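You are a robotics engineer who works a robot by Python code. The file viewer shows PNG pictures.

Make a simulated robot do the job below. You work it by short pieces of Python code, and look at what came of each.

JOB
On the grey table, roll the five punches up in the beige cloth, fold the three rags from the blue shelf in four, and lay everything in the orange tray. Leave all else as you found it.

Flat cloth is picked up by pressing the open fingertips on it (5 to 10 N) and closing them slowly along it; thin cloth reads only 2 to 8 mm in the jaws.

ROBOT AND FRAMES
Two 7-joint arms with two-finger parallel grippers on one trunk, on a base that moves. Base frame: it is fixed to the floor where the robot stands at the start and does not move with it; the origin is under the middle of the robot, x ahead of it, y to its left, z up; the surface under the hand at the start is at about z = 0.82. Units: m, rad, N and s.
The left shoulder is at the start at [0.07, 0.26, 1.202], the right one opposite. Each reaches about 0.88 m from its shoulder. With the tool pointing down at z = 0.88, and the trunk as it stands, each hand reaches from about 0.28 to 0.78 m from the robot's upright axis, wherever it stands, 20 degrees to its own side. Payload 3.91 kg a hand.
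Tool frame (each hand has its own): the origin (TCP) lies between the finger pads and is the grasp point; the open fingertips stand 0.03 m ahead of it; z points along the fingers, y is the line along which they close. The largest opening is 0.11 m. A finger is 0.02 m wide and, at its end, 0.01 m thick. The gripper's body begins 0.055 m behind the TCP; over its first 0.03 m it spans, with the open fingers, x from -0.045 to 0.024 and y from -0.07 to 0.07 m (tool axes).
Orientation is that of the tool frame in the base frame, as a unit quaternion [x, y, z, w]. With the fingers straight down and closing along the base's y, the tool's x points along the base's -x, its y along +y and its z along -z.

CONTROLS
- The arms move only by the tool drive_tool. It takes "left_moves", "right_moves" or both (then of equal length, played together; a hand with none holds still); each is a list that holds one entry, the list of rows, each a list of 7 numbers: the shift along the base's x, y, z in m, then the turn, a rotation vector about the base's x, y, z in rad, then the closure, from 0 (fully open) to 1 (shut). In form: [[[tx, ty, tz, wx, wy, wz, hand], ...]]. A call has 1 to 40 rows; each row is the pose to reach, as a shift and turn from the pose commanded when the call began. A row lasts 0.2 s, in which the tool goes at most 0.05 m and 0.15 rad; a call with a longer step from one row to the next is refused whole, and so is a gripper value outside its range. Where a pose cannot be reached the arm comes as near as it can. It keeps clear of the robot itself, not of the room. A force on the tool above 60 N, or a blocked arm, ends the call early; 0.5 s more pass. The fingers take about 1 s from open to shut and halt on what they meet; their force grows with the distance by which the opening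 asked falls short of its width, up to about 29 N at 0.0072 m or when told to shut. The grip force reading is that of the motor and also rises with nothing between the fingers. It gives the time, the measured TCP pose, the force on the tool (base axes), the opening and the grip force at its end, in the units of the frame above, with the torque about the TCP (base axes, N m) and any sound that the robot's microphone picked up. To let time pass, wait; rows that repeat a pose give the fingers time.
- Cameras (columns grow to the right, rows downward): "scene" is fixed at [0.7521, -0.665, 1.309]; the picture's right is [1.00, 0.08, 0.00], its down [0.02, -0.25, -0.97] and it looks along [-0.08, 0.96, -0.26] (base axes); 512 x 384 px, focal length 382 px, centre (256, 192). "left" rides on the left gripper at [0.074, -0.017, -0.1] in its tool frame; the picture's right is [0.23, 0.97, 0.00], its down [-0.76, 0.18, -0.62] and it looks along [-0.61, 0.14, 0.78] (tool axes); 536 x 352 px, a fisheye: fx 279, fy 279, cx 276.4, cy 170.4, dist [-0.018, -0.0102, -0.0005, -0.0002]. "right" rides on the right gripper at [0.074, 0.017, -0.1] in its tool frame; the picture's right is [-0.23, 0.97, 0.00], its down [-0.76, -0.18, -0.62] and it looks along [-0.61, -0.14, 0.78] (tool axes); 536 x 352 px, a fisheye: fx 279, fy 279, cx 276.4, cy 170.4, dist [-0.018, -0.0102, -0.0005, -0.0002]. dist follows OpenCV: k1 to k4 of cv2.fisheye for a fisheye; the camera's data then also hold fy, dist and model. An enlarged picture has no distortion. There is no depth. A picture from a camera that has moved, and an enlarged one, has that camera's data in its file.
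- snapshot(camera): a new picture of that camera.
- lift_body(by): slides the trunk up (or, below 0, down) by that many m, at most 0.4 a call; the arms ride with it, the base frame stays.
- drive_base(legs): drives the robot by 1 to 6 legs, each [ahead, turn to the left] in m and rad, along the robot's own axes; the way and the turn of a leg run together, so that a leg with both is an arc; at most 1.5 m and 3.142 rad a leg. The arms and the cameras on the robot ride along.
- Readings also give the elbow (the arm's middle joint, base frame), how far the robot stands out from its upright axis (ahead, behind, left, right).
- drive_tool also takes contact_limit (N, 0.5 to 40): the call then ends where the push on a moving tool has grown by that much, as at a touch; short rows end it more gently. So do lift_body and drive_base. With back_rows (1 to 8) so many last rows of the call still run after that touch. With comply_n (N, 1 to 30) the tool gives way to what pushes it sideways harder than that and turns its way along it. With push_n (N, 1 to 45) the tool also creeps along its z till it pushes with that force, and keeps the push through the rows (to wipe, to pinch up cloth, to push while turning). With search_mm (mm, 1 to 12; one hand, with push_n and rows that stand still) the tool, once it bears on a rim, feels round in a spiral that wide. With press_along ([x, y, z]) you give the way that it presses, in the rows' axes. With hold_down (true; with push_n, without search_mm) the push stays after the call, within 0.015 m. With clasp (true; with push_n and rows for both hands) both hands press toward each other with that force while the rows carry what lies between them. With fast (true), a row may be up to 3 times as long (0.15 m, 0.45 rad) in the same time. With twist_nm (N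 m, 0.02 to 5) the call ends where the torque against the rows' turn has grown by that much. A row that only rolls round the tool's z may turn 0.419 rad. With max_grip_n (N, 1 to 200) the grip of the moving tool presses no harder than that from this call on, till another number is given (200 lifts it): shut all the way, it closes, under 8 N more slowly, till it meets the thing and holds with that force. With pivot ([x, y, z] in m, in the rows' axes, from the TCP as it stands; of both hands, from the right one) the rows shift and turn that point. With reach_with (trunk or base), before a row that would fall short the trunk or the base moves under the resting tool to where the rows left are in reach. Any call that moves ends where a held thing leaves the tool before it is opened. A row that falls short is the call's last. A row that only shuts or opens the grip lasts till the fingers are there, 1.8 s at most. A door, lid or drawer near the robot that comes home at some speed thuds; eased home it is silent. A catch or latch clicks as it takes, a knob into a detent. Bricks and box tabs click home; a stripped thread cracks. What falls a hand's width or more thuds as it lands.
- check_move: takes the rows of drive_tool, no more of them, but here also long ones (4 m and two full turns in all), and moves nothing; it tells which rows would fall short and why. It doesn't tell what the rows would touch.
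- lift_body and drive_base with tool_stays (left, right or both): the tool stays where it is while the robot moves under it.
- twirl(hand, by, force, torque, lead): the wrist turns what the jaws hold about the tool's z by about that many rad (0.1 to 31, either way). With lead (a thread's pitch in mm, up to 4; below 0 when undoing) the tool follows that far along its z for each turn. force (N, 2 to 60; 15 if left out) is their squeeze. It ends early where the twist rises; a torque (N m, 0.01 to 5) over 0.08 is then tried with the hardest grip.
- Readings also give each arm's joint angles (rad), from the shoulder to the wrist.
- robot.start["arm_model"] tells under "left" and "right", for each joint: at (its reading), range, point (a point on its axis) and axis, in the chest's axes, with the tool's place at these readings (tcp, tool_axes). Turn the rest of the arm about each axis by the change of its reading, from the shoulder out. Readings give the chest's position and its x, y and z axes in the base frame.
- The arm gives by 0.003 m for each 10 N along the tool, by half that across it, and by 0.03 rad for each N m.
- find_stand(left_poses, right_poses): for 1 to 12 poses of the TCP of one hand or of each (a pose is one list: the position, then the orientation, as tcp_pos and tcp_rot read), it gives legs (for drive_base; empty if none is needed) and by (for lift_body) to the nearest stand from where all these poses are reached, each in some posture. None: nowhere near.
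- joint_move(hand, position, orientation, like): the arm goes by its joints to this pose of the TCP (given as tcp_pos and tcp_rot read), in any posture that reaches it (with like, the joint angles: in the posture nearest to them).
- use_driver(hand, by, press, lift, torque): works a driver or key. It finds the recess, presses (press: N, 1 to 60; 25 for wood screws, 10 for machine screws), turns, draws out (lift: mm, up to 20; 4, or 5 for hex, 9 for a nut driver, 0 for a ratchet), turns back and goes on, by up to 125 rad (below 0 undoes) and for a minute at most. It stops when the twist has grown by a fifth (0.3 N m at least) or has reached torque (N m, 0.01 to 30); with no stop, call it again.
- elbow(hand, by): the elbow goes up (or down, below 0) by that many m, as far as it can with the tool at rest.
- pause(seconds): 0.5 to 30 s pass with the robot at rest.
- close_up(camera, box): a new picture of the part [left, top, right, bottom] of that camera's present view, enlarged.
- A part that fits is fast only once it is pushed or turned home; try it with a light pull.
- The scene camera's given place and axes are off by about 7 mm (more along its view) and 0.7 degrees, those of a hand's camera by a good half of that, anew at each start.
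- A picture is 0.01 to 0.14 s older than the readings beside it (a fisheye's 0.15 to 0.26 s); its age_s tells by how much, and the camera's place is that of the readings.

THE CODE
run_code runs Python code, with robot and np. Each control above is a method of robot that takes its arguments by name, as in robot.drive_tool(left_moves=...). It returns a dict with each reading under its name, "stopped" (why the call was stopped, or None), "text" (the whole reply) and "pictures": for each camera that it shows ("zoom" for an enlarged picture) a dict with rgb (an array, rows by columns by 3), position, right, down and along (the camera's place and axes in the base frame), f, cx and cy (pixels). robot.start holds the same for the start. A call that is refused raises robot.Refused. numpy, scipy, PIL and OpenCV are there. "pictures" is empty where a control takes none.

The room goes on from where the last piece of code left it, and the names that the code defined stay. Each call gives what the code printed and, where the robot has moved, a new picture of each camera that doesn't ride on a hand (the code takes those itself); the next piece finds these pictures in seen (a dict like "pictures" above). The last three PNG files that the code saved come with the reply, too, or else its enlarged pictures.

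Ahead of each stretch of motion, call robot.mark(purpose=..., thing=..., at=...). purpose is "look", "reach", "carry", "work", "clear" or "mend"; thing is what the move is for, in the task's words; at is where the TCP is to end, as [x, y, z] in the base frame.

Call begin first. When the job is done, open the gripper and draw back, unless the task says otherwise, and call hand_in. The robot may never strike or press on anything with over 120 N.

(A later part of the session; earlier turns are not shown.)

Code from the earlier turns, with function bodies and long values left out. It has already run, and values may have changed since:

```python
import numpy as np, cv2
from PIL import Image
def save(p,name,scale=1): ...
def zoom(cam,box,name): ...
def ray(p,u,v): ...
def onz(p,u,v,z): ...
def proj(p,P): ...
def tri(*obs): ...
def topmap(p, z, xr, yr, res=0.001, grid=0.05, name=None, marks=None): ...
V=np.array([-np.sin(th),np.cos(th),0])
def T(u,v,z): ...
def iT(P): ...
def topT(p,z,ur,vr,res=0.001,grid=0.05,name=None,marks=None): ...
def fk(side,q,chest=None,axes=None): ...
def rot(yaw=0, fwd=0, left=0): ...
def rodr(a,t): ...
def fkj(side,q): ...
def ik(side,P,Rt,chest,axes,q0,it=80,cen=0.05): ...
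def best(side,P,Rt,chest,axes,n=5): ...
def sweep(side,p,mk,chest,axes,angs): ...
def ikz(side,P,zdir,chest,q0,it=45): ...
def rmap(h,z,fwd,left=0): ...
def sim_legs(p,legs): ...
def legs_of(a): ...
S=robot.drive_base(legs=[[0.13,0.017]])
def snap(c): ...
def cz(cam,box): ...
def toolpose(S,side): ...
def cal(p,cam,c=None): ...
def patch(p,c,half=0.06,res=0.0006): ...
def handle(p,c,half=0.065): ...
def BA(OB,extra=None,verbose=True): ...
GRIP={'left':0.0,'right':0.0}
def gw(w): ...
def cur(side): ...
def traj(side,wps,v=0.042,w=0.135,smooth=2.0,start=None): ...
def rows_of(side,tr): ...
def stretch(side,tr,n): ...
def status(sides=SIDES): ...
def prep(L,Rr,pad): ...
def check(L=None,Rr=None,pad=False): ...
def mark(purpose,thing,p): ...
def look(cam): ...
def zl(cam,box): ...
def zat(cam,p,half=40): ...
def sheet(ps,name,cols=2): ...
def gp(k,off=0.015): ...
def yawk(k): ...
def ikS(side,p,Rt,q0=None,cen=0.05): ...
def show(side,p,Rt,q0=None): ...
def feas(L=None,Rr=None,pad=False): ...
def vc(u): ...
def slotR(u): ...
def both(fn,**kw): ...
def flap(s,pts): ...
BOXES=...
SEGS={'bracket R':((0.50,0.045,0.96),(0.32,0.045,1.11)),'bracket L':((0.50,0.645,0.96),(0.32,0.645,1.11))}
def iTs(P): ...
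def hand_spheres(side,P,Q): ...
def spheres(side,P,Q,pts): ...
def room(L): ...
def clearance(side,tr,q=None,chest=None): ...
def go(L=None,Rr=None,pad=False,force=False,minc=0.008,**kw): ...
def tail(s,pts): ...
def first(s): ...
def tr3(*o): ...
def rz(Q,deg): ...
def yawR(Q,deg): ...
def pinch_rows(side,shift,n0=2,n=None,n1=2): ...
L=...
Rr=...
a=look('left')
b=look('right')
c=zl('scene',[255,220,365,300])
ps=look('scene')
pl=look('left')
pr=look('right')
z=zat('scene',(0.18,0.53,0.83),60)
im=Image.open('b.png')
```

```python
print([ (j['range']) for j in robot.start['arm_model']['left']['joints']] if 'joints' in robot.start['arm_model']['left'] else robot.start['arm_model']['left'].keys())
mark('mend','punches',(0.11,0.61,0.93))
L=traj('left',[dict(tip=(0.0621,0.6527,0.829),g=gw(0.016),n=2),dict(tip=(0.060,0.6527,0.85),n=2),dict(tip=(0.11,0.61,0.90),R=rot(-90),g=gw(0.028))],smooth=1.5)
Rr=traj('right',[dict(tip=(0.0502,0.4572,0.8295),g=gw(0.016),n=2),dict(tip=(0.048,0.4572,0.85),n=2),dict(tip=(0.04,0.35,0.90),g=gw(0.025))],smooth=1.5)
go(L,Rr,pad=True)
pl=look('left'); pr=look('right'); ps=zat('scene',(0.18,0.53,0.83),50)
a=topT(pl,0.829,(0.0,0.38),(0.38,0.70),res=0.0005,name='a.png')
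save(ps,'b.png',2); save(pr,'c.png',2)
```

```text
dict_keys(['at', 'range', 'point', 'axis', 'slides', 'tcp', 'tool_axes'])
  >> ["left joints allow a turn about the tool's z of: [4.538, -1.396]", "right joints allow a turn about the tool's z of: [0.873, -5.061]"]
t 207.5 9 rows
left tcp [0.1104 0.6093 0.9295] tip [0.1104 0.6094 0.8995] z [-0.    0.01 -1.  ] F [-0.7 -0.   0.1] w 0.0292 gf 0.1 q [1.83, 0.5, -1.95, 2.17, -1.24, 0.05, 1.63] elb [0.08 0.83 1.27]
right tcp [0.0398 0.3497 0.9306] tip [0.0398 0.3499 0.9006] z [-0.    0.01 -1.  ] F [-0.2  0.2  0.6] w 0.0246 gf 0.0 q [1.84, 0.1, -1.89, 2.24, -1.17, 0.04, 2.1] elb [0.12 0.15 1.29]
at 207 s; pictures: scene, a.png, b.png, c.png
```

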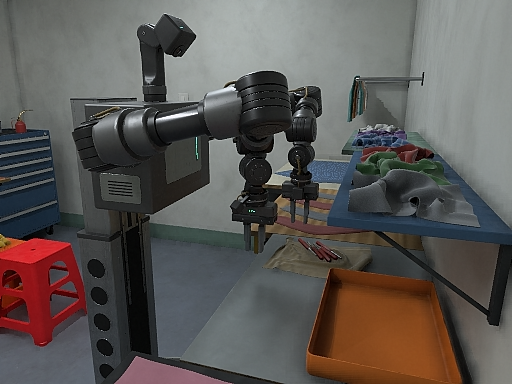

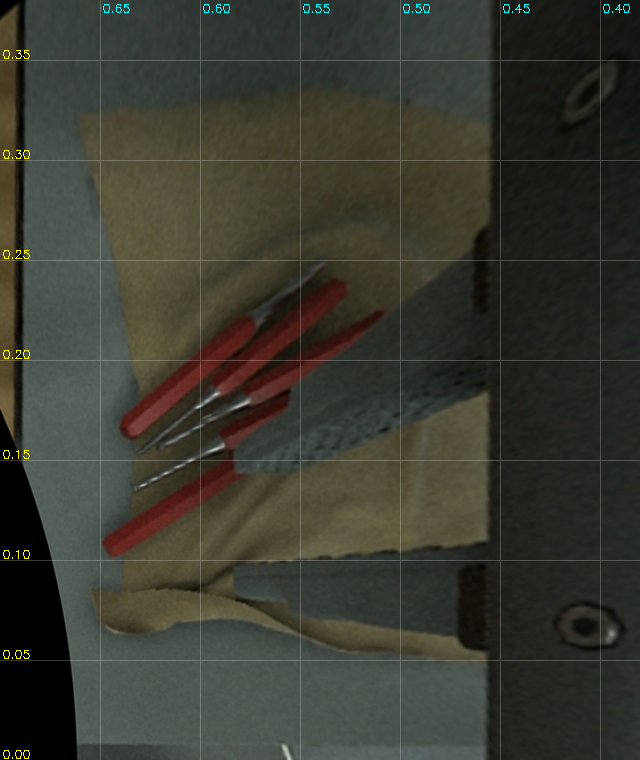

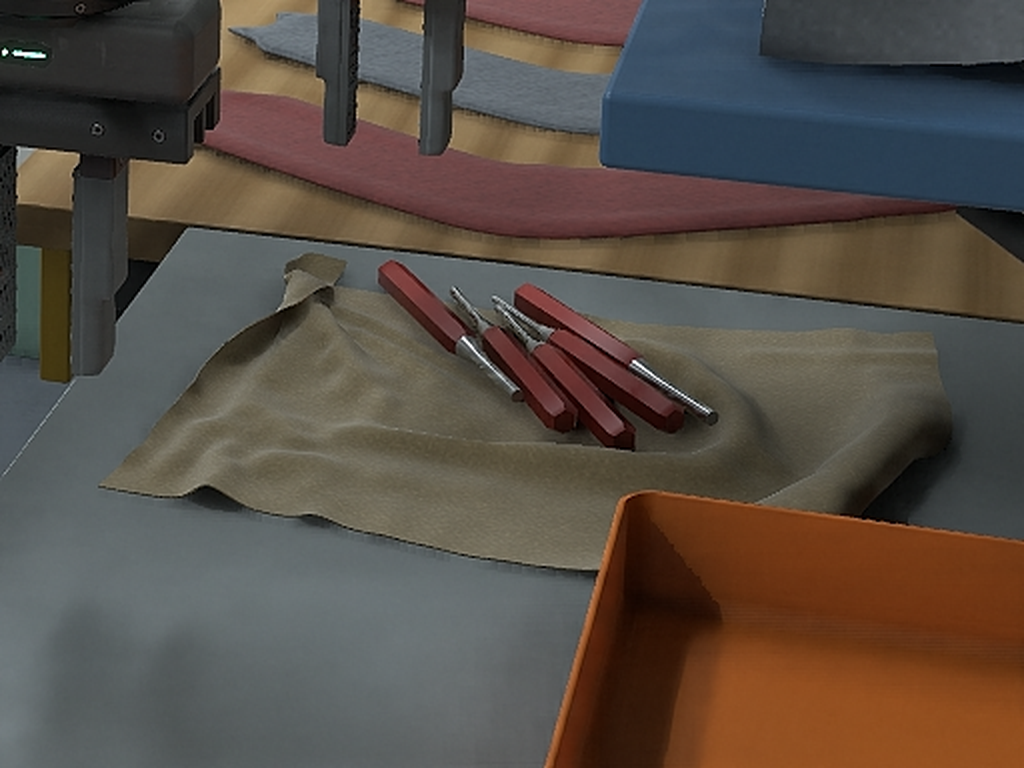

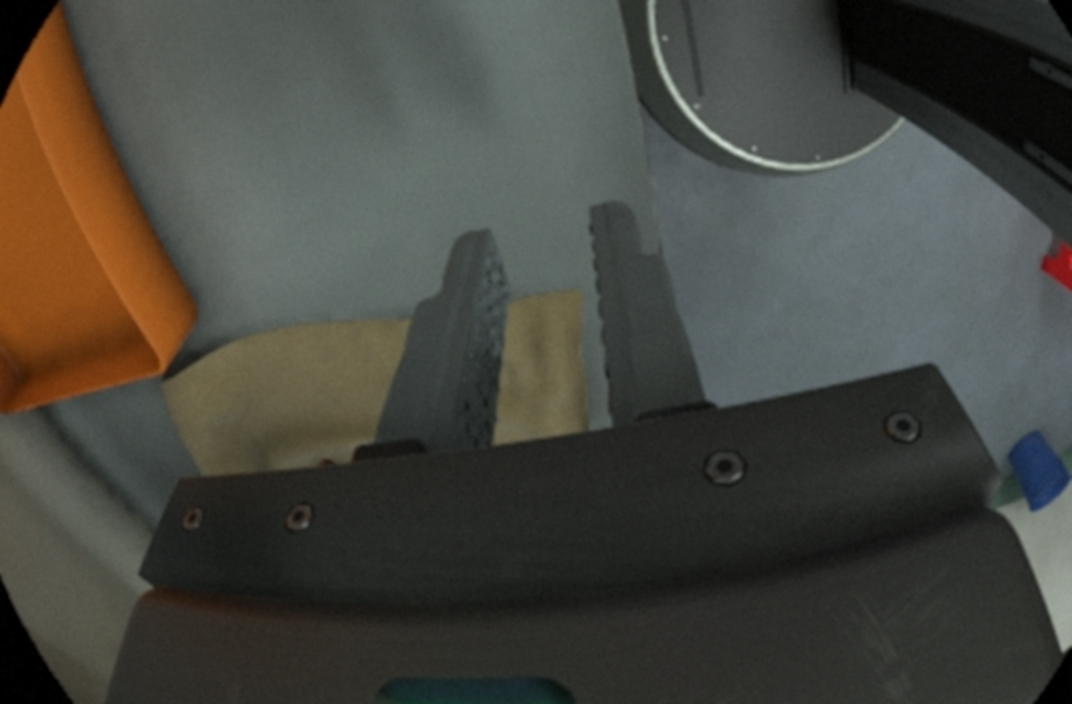

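```python
ps=zat('scene',(0.19,0.52,0.83),45)
a=topT(ps,0.823,(0.0,0.40),(0.36,0.70),res=0.0005,name='a.png')
pz=zat('left',(0.17,0.59,0.829),70); save(pz,'b.png',2)
b=topT(pz,0.829,(0.08,0.28),(0.48,0.67),res=0.00025,grid=0.01,name='c.png')
save(ps,'d.png',2)
```

```text
at 207 s; pictures: b.png, c.png, d.png
```

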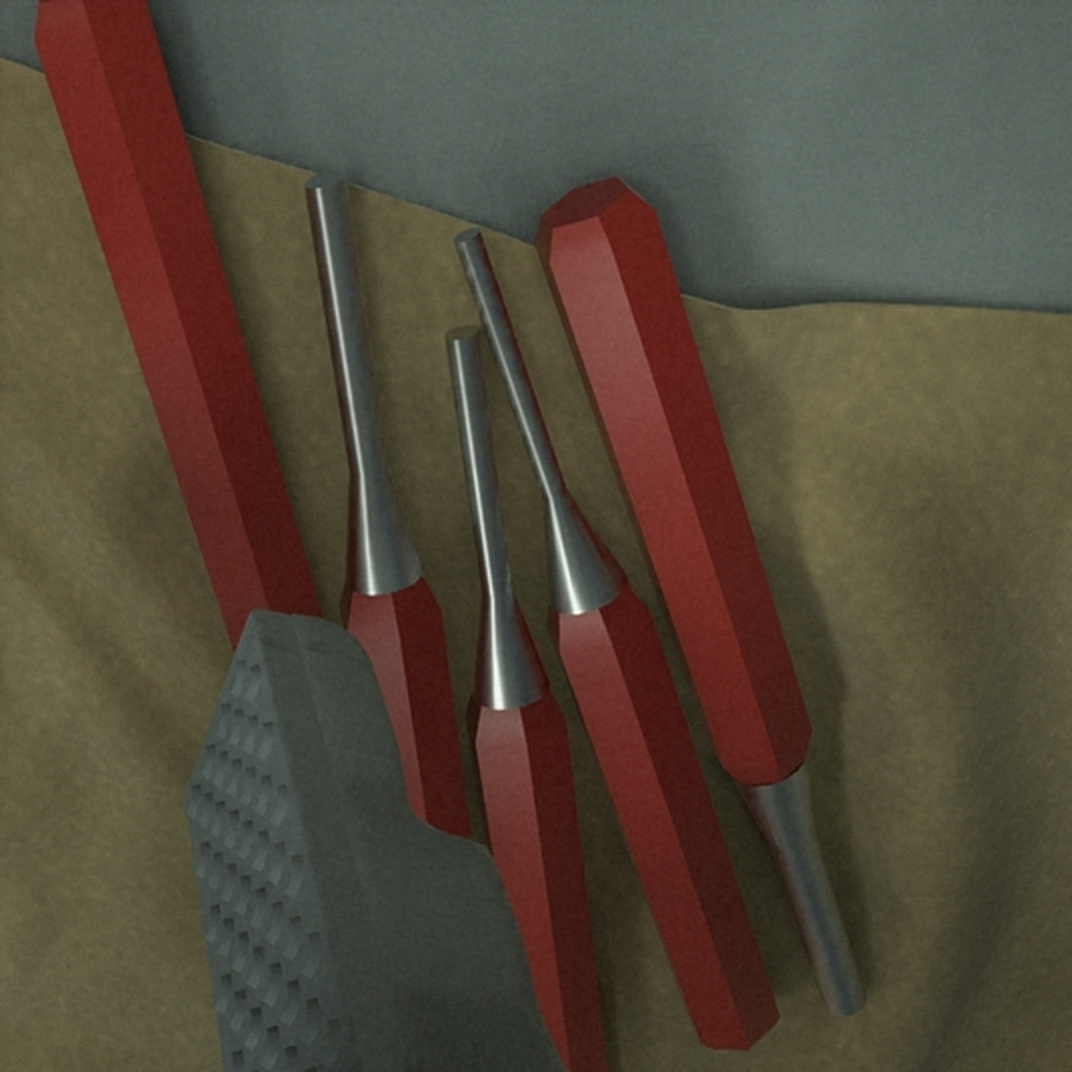

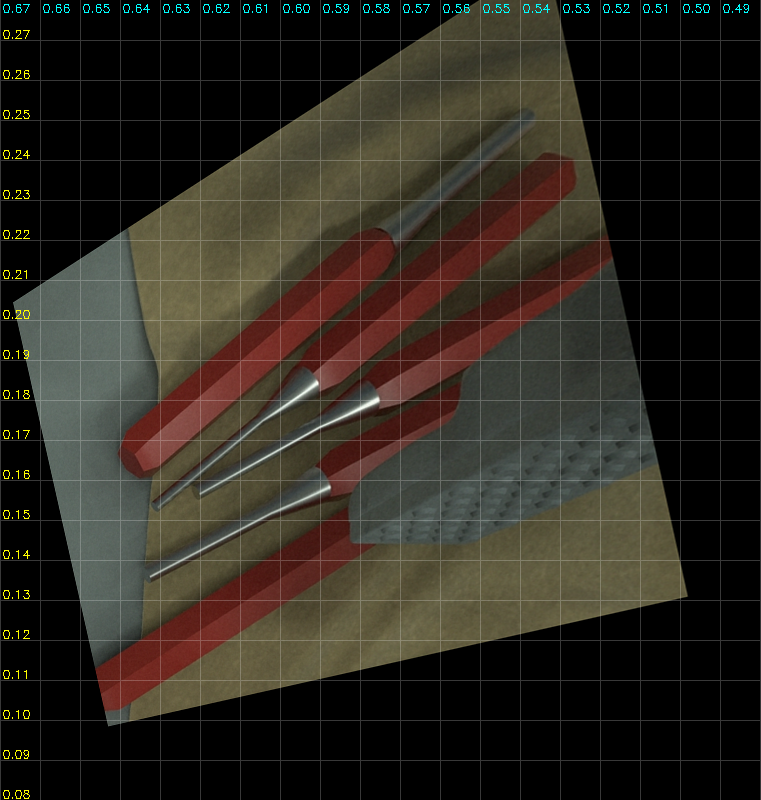

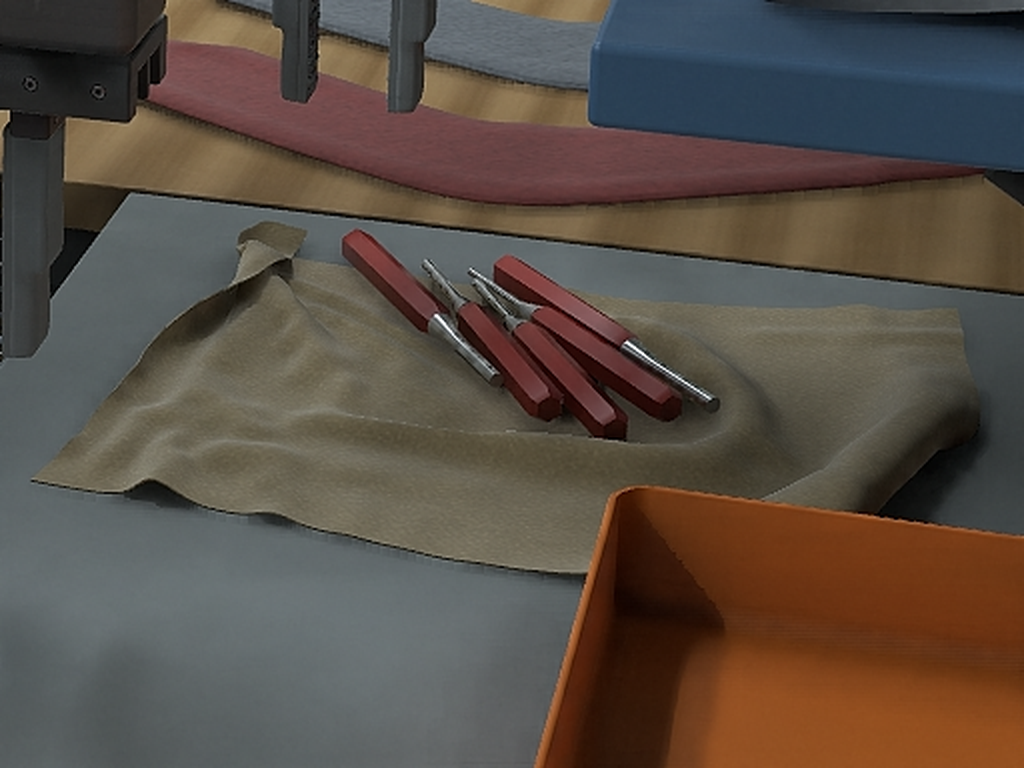

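```python
a=topT(ps,0.823,(0.0,0.40),(0.34,0.70),res=0.0006)
b=topT(pr,0.823,(0.0,0.40),(0.34,0.70),res=0.0006)
sheet([a,b],'a.png')
q=zat('right',(0.24,0.43,0.825),60); save(q,'b.png',2)
q2=zat('scene',(0.30,0.5,0.83),24); save(q2,'c.png',2)
```

```text
at 207 s; pictures: a.png, b.png, c.png
```

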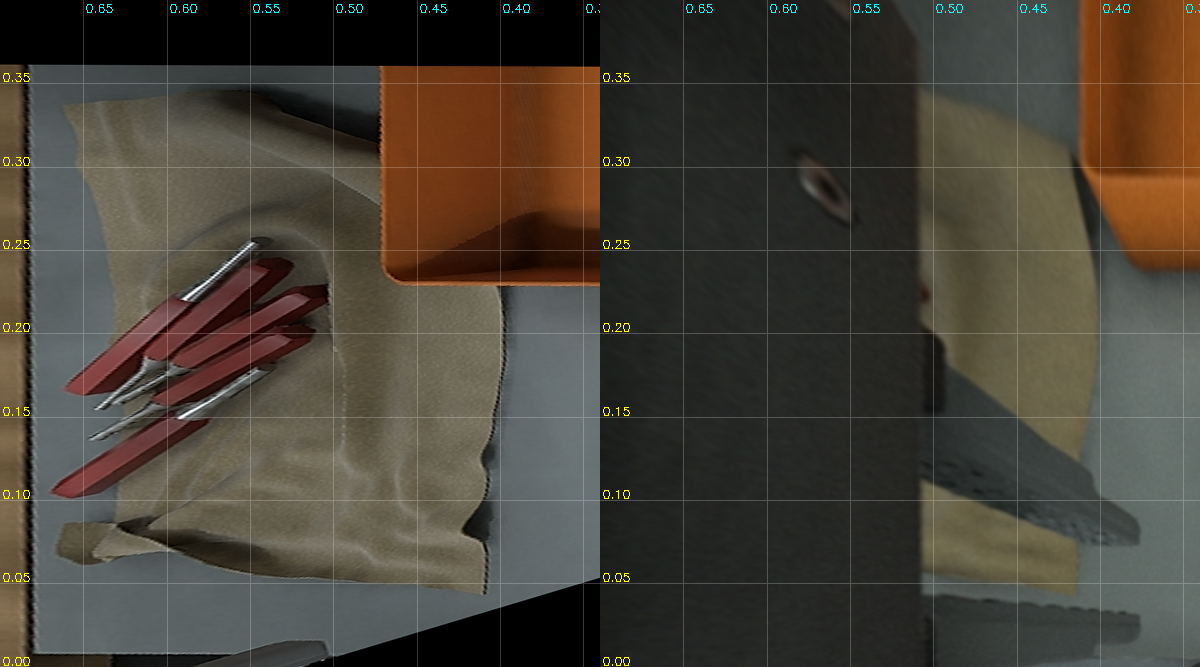

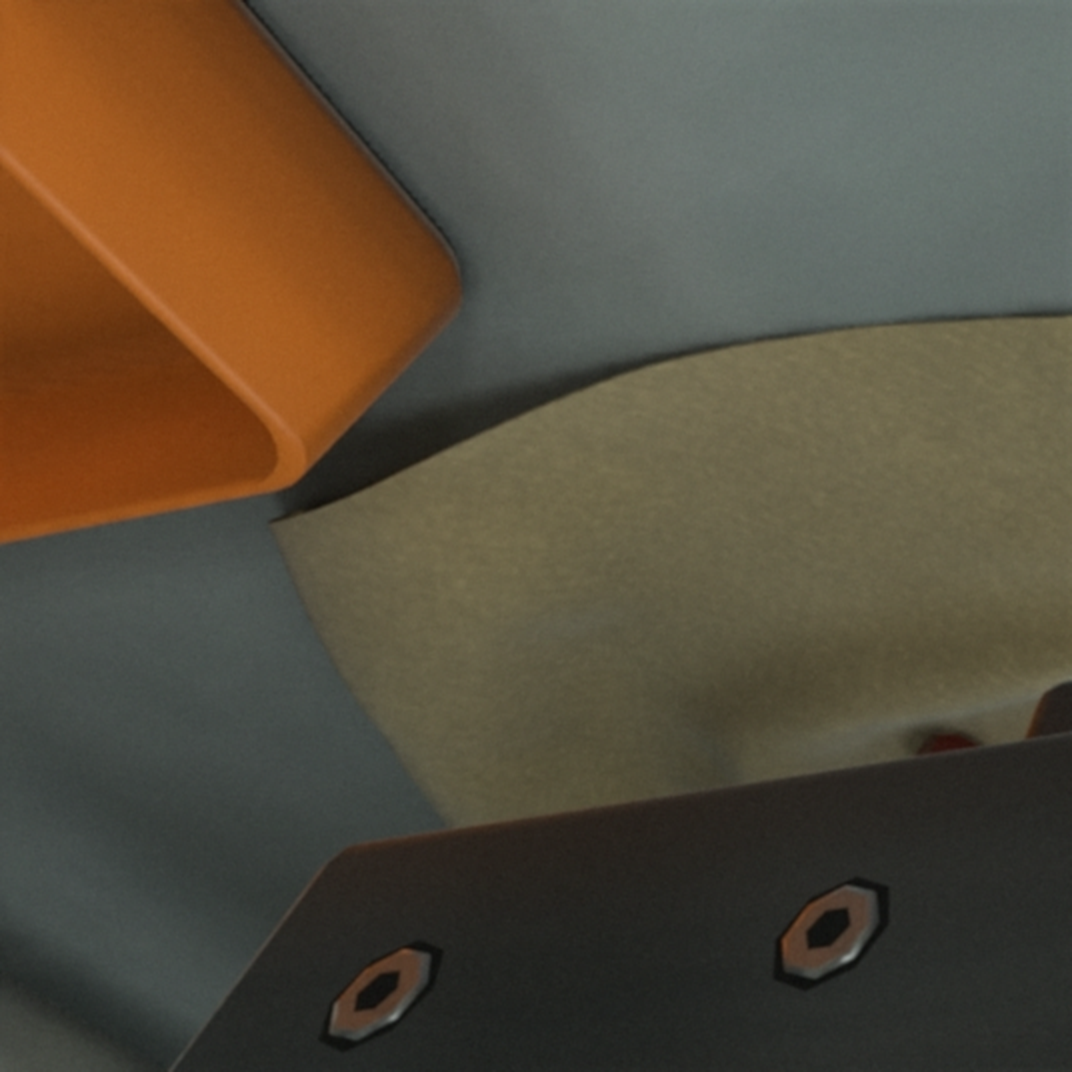

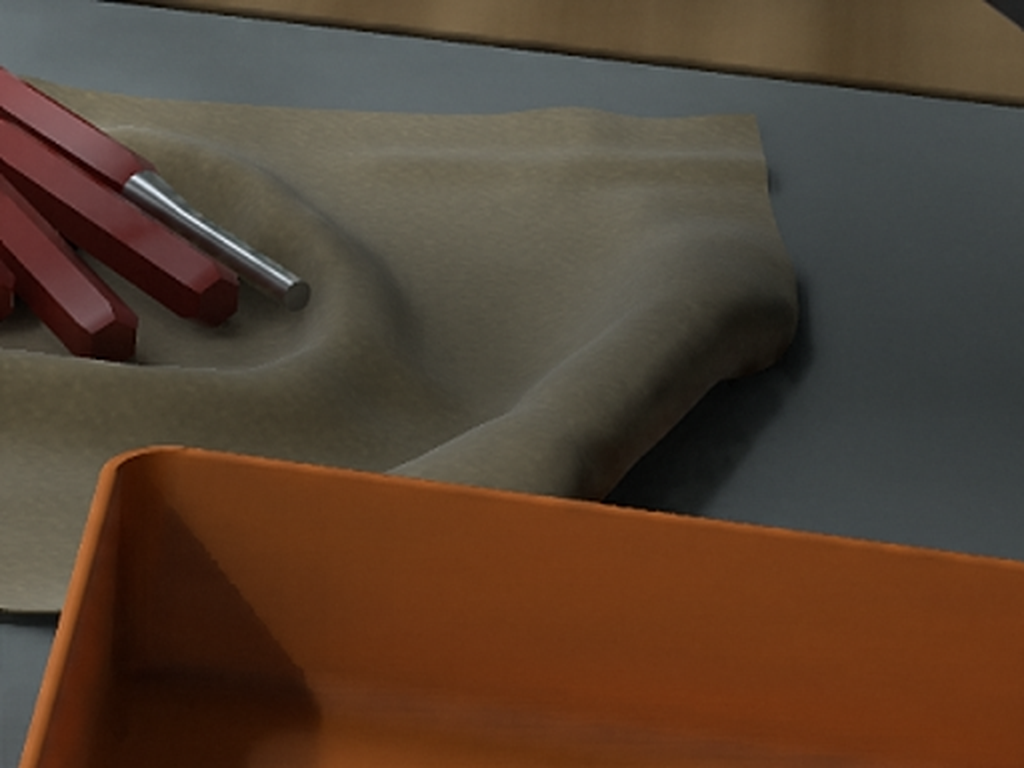

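```python
mark('mend','beige cloth',(0.14,0.415,0.853))
Rr=traj('right',[dict(tip=(0.14,0.433,0.865),R=rot(90),g=gw(0.06)),dict(tip=(0.14,0.433,0.8245),v=0.02)],smooth=1.5)
go(None,Rr)
P,Q=cur('right'); g=GRIP['right']
rows=[(P,Q,g)]*3+[(P-V*0.019*k/4,Q,g) for k in range(1,5)]
go(None,rows,push_n=4)
P,Q=cur('right'); p0=iT(P)
Rr=traj('right',[dict(p=(p0[0],p0[1],p0[2]+0.02),n=1.5),dict(tip=(0.07,0.33,0.92),g=gw(0.025))],smooth=1.5)
go(None,Rr)
pl=look('left'); pr=look('right'); ps=zat('scene',(0.19,0.52,0.83),45)
a=topT(pl,0.8285,(0.0,0.38),(0.36,0.70),res=0.0006); b=topT(pr,0.823,(0.0,0.38),(0.36,0.70),res=0.0006); sheet([a,b],'a.png')
save(ps,'b.png',2)
```

```text
>> ["right joints allow a turn about the tool's z of: [1.396, -4.887]"]
t 209.2 7 rows
right tcp [0.1397 0.4335 0.8535] tip [0.1395 0.4336 0.8235] z [-0.01  0.   -1.  ] F [-0.1 -0.   0.7] w 0.0588 gf 0.0 q [1.68, -0.11, -2.02, 1.6, -1.1, 0.1, 1.71] elb [0.12 0.22 1.22]
  >> ["right joints allow a turn about the tool's z of: [1.396, -4.887]"]
t 211.2 7 rows
right tcp [0.1402 0.4151 0.8519] tip [0.1402 0.4153 0.8219] z [-0.  0. -1.] F [-0.2  1.2  3.9] w 0.0588 gf 0.1 q [1.68, -0.06, -2.03, 1.65, -1.1, 0.08, 1.7] elb [0.12 0.2  1.22]
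  >> ["right joints allow a turn about the tool's z of: [1.047, -4.887]"]
t 213.1 7 rows
right tcp [0.0702 0.329  0.9489] tip [0.07   0.329  0.9189] z [-0. -0. -1.] F [ 0.4 -0.2  0.5] w 0.0248 gf 0.0 q [1.89, 0.18, -1.9, 2.19, -1.18, 0.11, 1.97] elb [0.11 0.11 1.3 ]
at 213 s; pictures: scene, a.png, b.png
```

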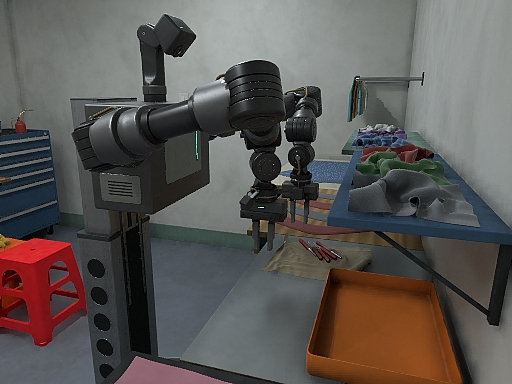

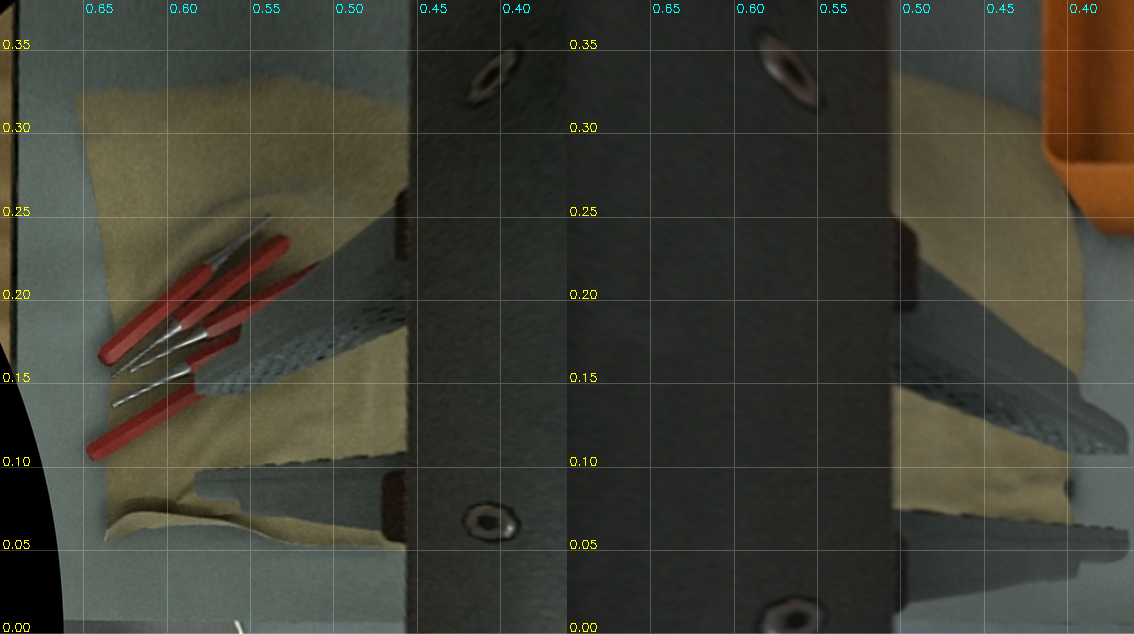

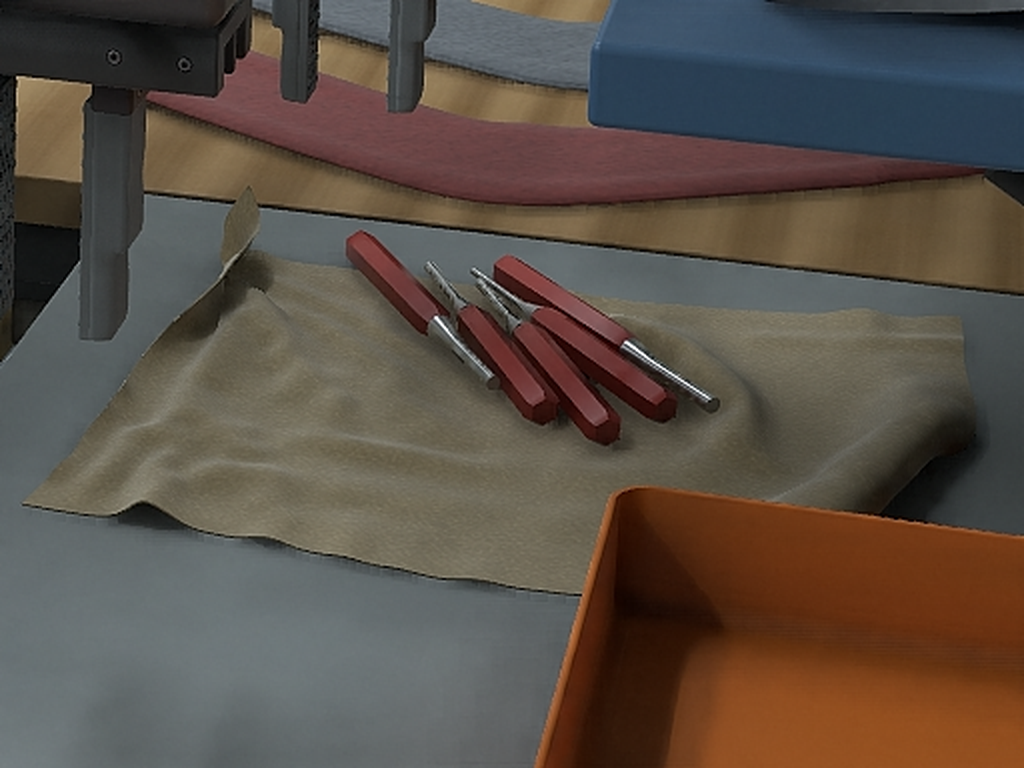

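```python
pz=zat('left',(0.15,0.60,0.829),88)
b=topT(pz,0.8285,(0.08,0.28),(0.50,0.67),res=0.0002,grid=0.01,name='a.png')
b=topT(ps,0.8285,(0.08,0.28),(0.48,0.67),res=0.00025,grid=0.01,name='b.png')
```

```text
at 213 s; pictures: a.png, b.png
```

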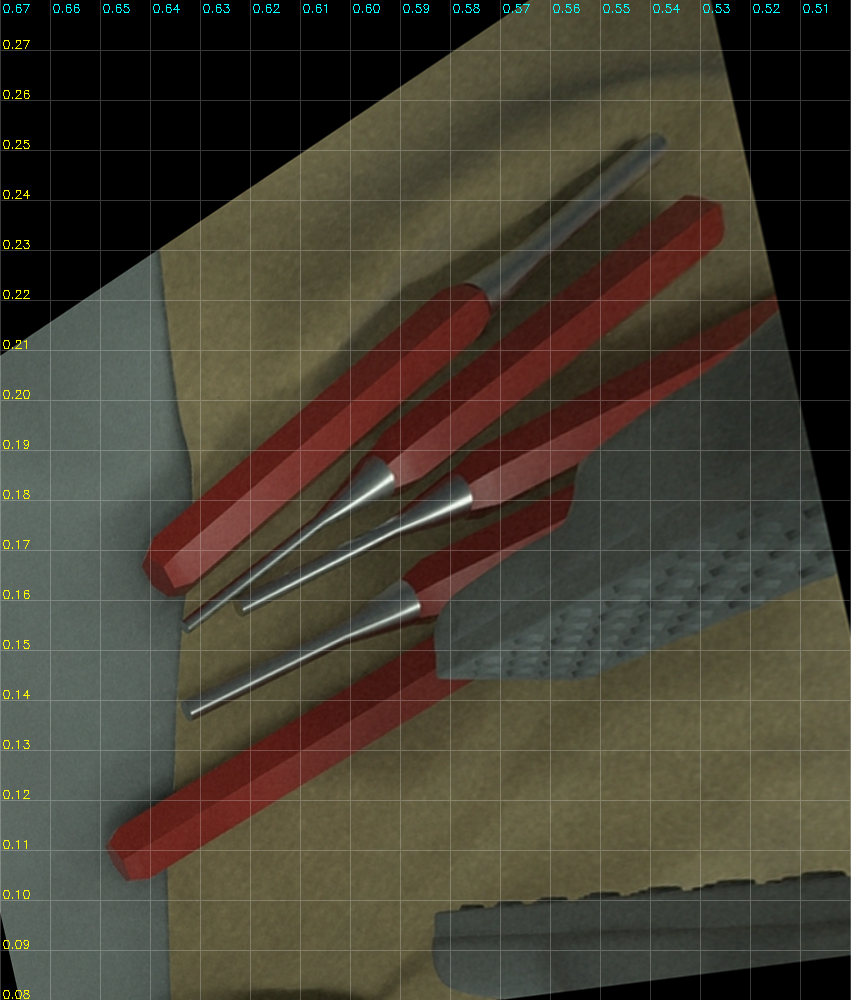

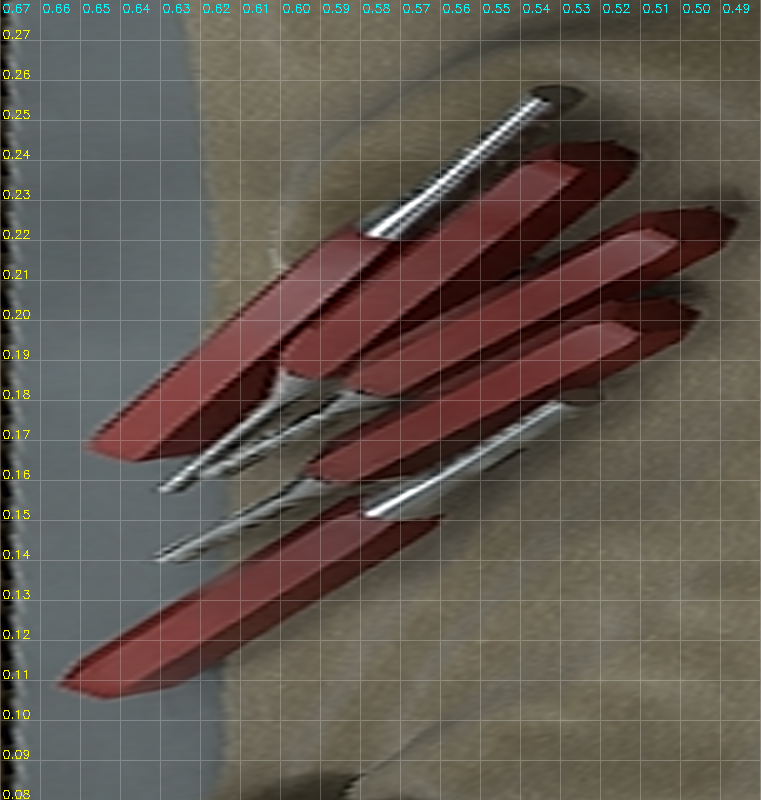

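```python
def RP(th,lean=0): return yawR(rot(-90,0,-lean),th)
def shut(side,n=2):
    P,Q=cur(side); rows=[(P,Q,1.0)]*n
    go(rows if side=='left' else None, rows if side=='right' else None)
def rod_dir(th): return np.array([np.sin(np.radians(th)),-np.cos(np.radians(th))])
thA=31.7; gA=np.array([0.108,0.6465])+0.015*rod_dir(thA)
mark('mend','punches',(gA[0],gA[1],0.8545))
L=traj('left',[dict(tip=(*gA,0.85),R=RP(thA),g=gw(0.024)),dict(tip=(*gA,0.8245),v=0.015)],smooth=1.5)
go(L)
shut('left',1)
q=zat('left',(gA[0],gA[1],0.83),50); save(q,'a.png',1.5)
```

```text
>> ["left joints allow a turn about the tool's z of: [5.061, -0.873]"]
t 215.1 8 rows
left tcp [0.1158 0.6339 0.8548] tip [0.1158 0.6341 0.8248] z [ 0.    0.01 -1.  ] F [-0.6  0.2 -0.1] w 0.0231 gf 0.0 q [1.67, 0.55, -2.01, 2.08, -1.2, -0.11, 2.04] elb [0.09 0.85 1.21]
  >> ["left joints allow a turn about the tool's z of: [5.061, -0.873]"]
t 215.9 1 rows
left tcp [0.1158 0.6339 0.8547] tip [0.1158 0.6341 0.8247] z [ 0.    0.01 -1.  ] F [-0.5 -0.   0.1] w 0.013 gf 28.9 q [1.67, 0.55, -2.01, 2.08, -1.2, -0.11, 2.05] elb [0.09 0.85 1.21]
at 216 s; pictures: scene, a.png
```

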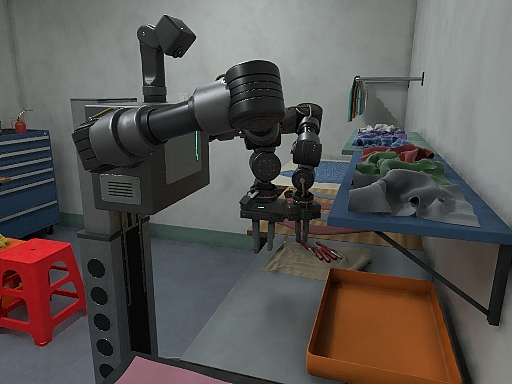

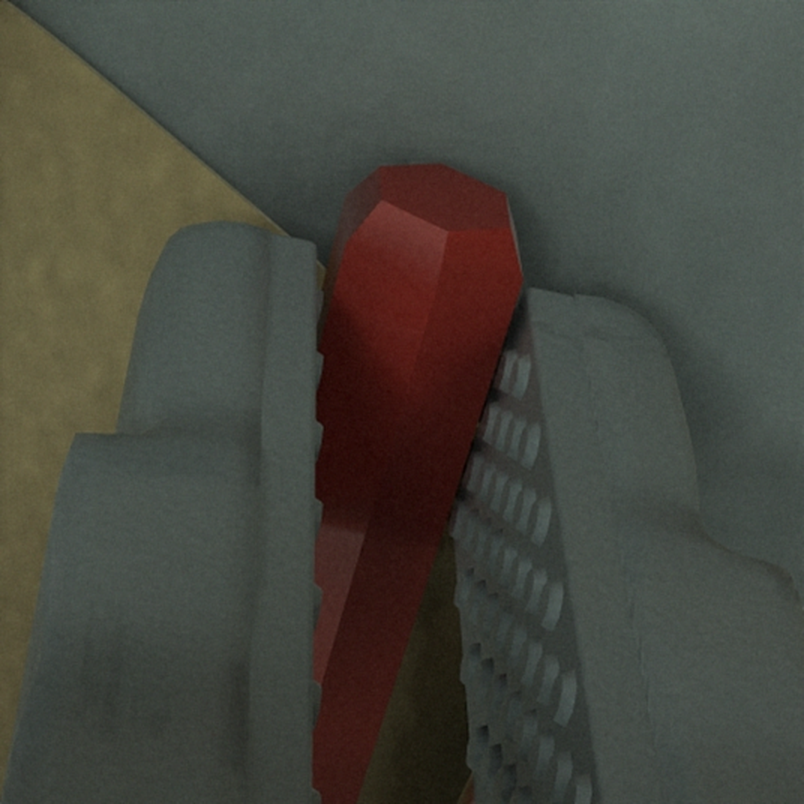

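```python
for lean in (0,10,15,20,25):
    Q=RP(27,lean); P=T(0.217,0.509,0.8245)-0.03*Q[:,2]
    tr=traj('left',[dict(tip=(0.21,0.52,0.86),R=Q),dict(tip=(0.217,0.509,0.8245))])
    c=clearance('left',tr); print(lean,min(c,key=lambda x:x[0]), feas(tr)[0])
mark('carry','punch',(0.122,0.557,0.8545))
L=traj('left',[dict(tip=(gA[0]-0.002,gA[1],0.842),v=0.015),dict(tip=(0.122,0.557,0.842),R=RP(0),v=0.03),dict(tip=(0.122,0.557,0.8247),v=0.01)],smooth=1.5)
go(L)
q=zat('scene',(0.17,0.52,0.83),36); save(q,'a.png',2)
```

```text
0 (-0.009953277147745111, 'j5', 'blue shelf') True
10 (0.0038684239464505596, 'j5', 'blue shelf') True
15 (0.011047226253534263, 'j5', 'blue shelf') True
20 (0.018591729087782234, 'j5', 'blue shelf') True
25 (0.026747539853375246, 'forearm', 'green shelf') True
  >> ["left joints allow a turn about the tool's z of: [4.712, -1.396]"]
t 218.1 9 rows
left tcp [0.1223 0.5564 0.8546] tip [0.1221 0.5563 0.8246] z [-0.01 -0.   -1.  ] F [-0.6  0.2 -0.7] w 0.013 gf 29.3 q [1.66, 0.34, -1.99, 1.98, -1.18, -0.07, 1.61] elb [0.11 0.77 1.21]
at 218 s; pictures: scene, a.png
```

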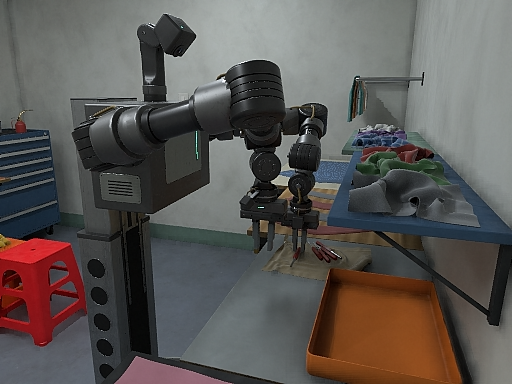

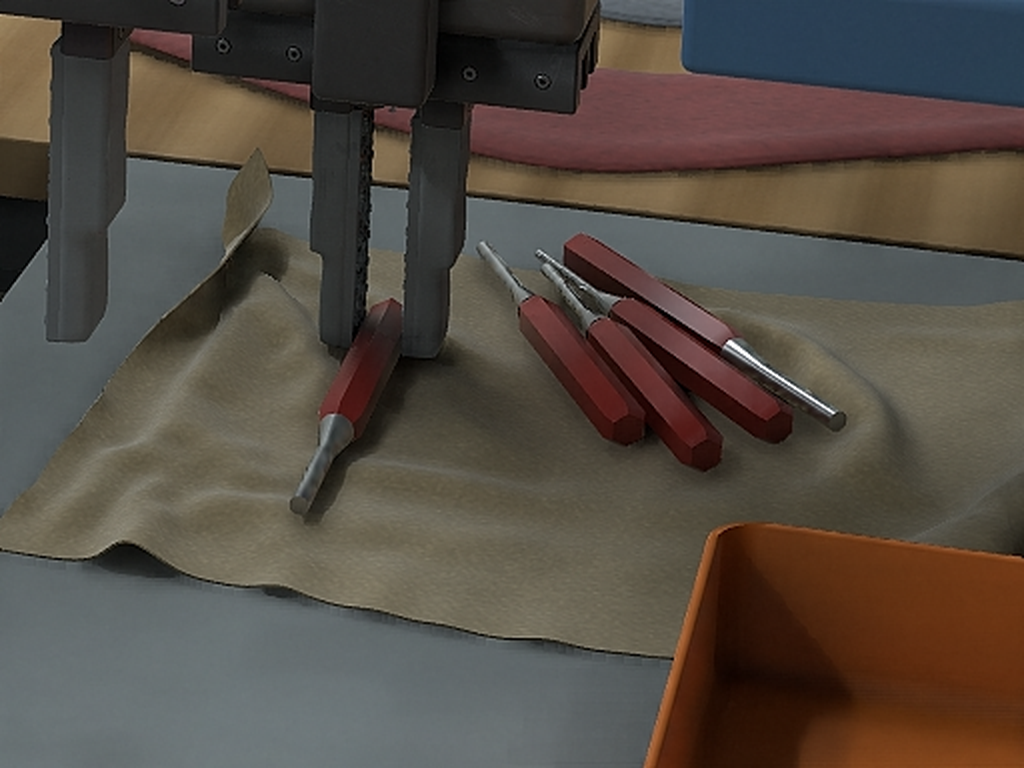

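```python
mark('reach','punch',(0.21,0.52,0.876))
L=traj('left',[dict(g=gw(0.019),n=2),dict(tip=(0.122,0.557,0.85),v=0.02),dict(tip=(0.212,0.515,0.848),R=RP(27,20),g=gw(0.0165))],smooth=1.5)
go(L)
q=zat('left',(0.205,0.53,0.829),70); save(q,'a.png',1.5)
pl=look('left')
b=topT(q,0.8285,(0.14,0.27),(0.47,0.60),res=0.0002,grid=0.01,name='b.png')
q2=zat('scene',(0.17,0.52,0.83),36); save(q2,'c.png',2)
```

```text
clearance left row 9 0.024 ('j5', 'blue shelf')
  >> ["left joints allow a turn about the tool's z of: [4.887, -1.222]"]
t 220.7 10 rows
left tcp [0.2071 0.5244 0.8765] tip [0.2119 0.5152 0.8483] z [ 0.16 -0.31 -0.94] F [-0.9  0.3  0.4] w 0.0164 gf 0.1 q [1.59, 0.48, -1.86, 1.83, -0.95, -0.14, 1.78] elb [0.1  0.82 1.19]
at 221 s; pictures: scene, a.png, b.png, c.png
```

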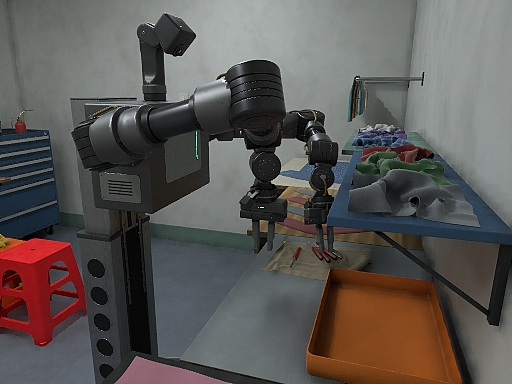

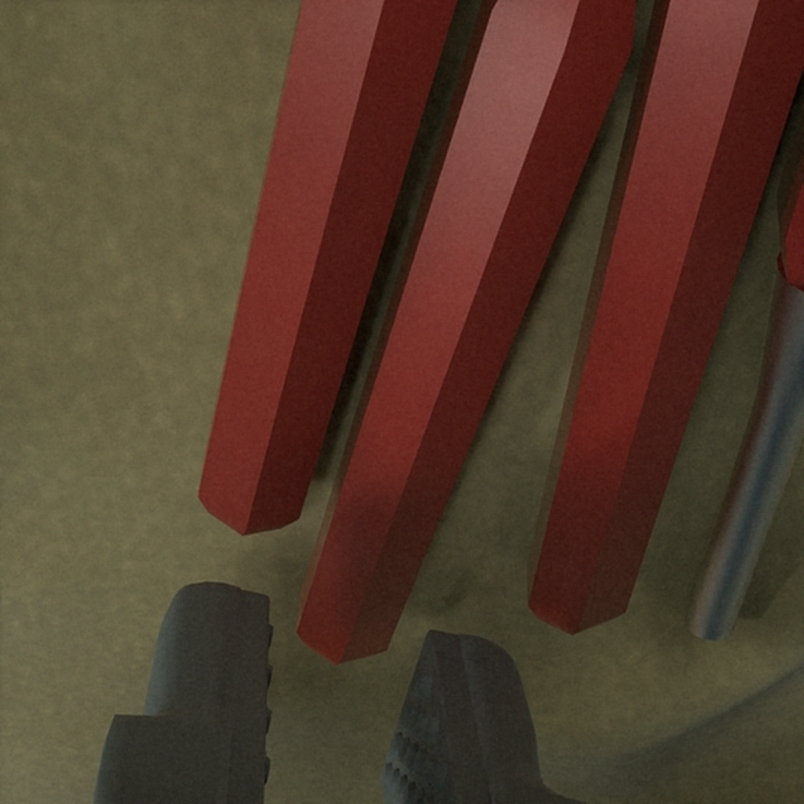

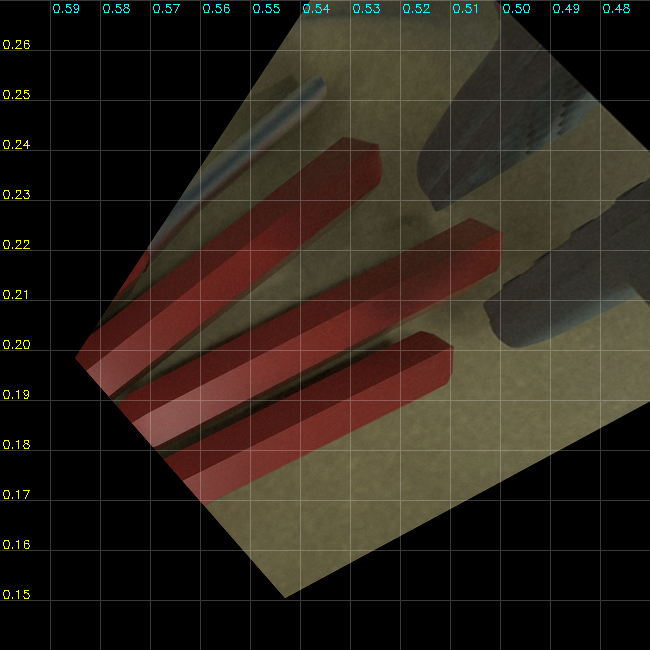

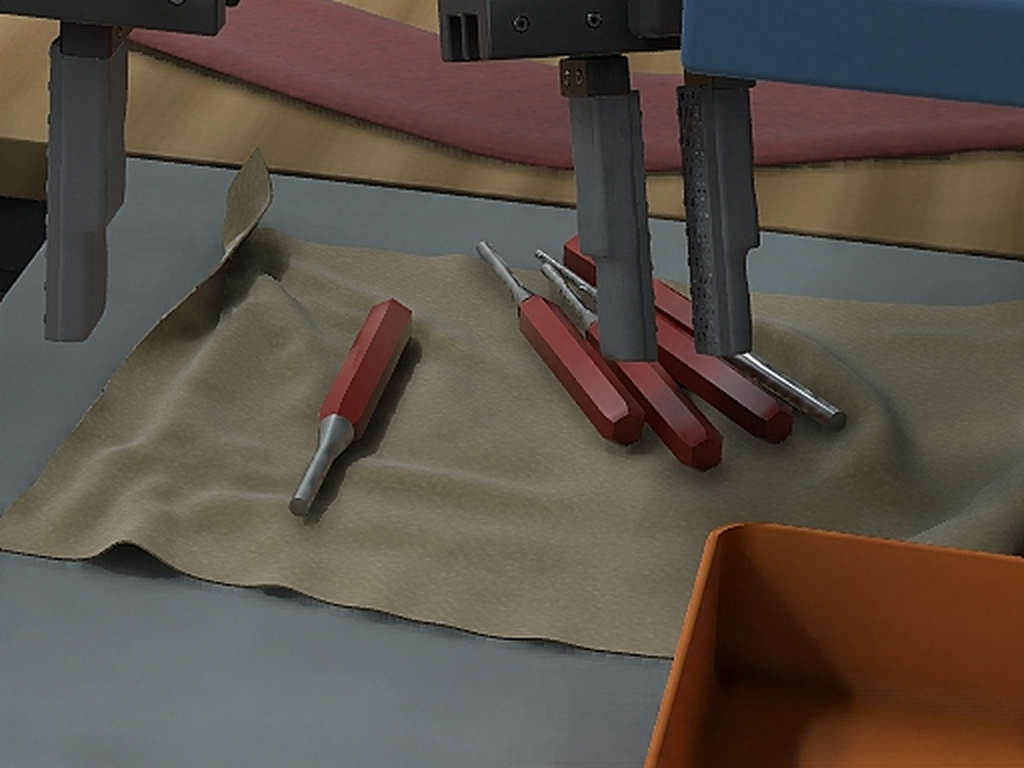

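```python
gC=np.array([0.2197,0.506])
mark('reach','punch',(*gC,0.855))
L=traj('left',[dict(tip=(*gC,0.84),v=0.015),dict(tip=(*gC,0.8258),v=0.008)],smooth=1)
go(L)
if abs(S['left_force'][2])<4 if 'left_force' in S else True: shut('left',1)
print([k for k in S.keys()])
q=zat('left',(*gC,0.83),50); save(q,'a.png',1.5)
```

```text
clearance left row 3 0.016 ('j5', 'blue shelf')
  >> ["left joints allow a turn about the tool's z of: [4.887, -1.396]"]
t 221.9 4 rows
left tcp [0.2146 0.5153 0.8541] tip [0.2193 0.5061 0.826 ] z [ 0.16 -0.31 -0.94] F [-0.6  0.6  0.2] w 0.0164 gf 0.0 q [1.54, 0.44, -1.86, 1.76, -0.93, -0.15, 1.74] elb [0.1  0.81 1.18]
  clearance left row 0 0.016 ('j5', 'blue shelf')
  >> ["left joints allow a turn about the tool's z of: [4.887, -1.396]"]
t 222.8 1 rows
left tcp [0.2148 0.5156 0.8537] tip [0.2195 0.5064 0.8255] z [ 0.16 -0.31 -0.94] F [-0.5  0.2  0.3] w 0.013 gf 29.1 q [1.54, 0.44, -1.86, 1.76, -0.92, -0.15, 1.73] elb [0.1  0.81 1.18]
['stopped', 'text', 't', 'left_tcp_pos', 'left_tcp_rot', 'left_ft_force', 'left_mean force', 'left_moment', 'left_gripper_width', 'left_grip_force', 'left_joint angles', 'left_elbow', 'right_tcp_pos', 'right_tcp_rot', 'right_ft_force', 'right_mean force', 'right_moment', 'right_gripper_width', 'right_grip_force', 'right_joint angles', 'right_elbow', "left joints allow a turn about the tool's z of", 'trunk travel left (down, up)', 'robot x, y, heading', 'stands out', 'chest position', 'chest axes', 'pictures']
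at 223 s; pictures: scene, a.png
```

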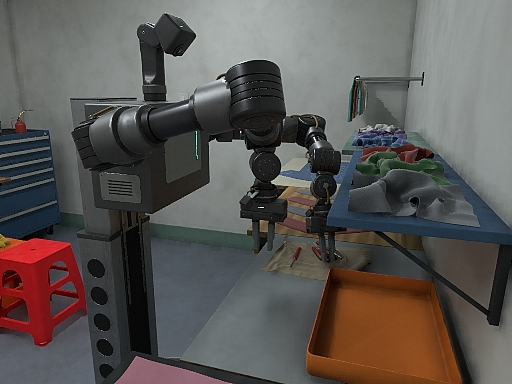

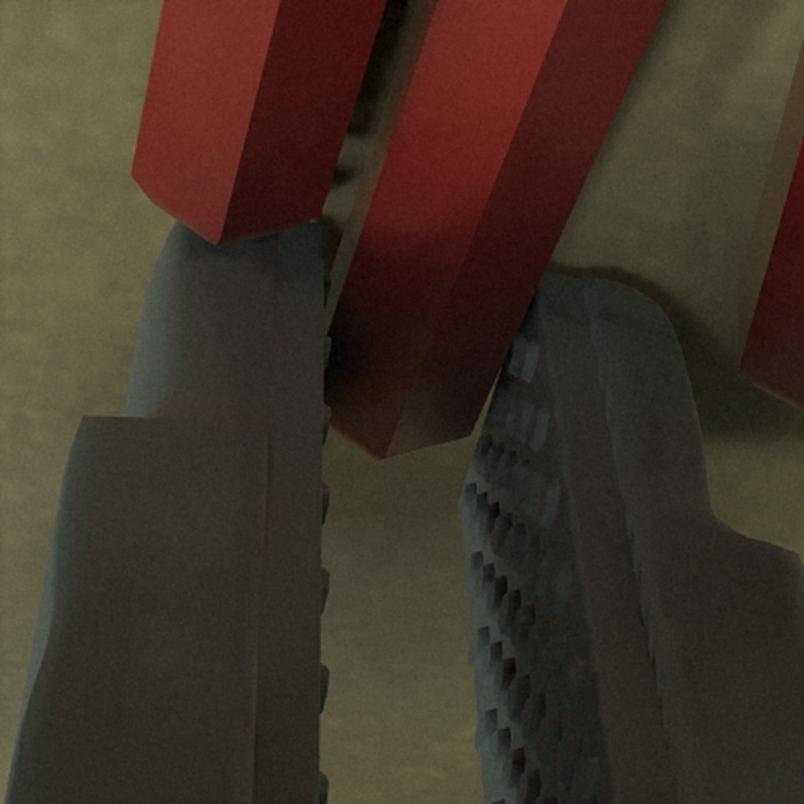

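```python
mark('carry','punch',(0.149,0.451,0.854))
L=traj('left',[dict(tip=(gC[0]-0.001,gC[1]-0.003,0.847),v=0.012),dict(tip=(0.149,0.441,0.847),R=RP(0,20),v=0.03),dict(tip=(0.149,0.441,0.8262),v=0.01)],smooth=1.5)
go(L)
q=zat('scene',(0.17,0.52,0.83),36); save(q,'a.png',2)
pl=look('left'); b=topT(pl,0.8285,(0.08,0.28),(0.42,0.67),res=0.0003,grid=0.01,name='b.png')
```

```text
clearance left row 0 0.017 ('j5', 'blue shelf')
  >> ["left joints allow a turn about the tool's z of: [4.712, -1.571]"]
t 225.0 9 rows
left tcp [0.1486 0.4504 0.8546] tip [0.1487 0.4401 0.8264] z [ 0.   -0.34 -0.94] F [-0.5  0.5 -0.7] w 0.013 gf 28.9 q [1.55, 0.32, -1.88, 1.84, -0.92, -0.08, 1.48] elb [0.12 0.76 1.18]
at 225 s; pictures: scene, a.png, b.png
```

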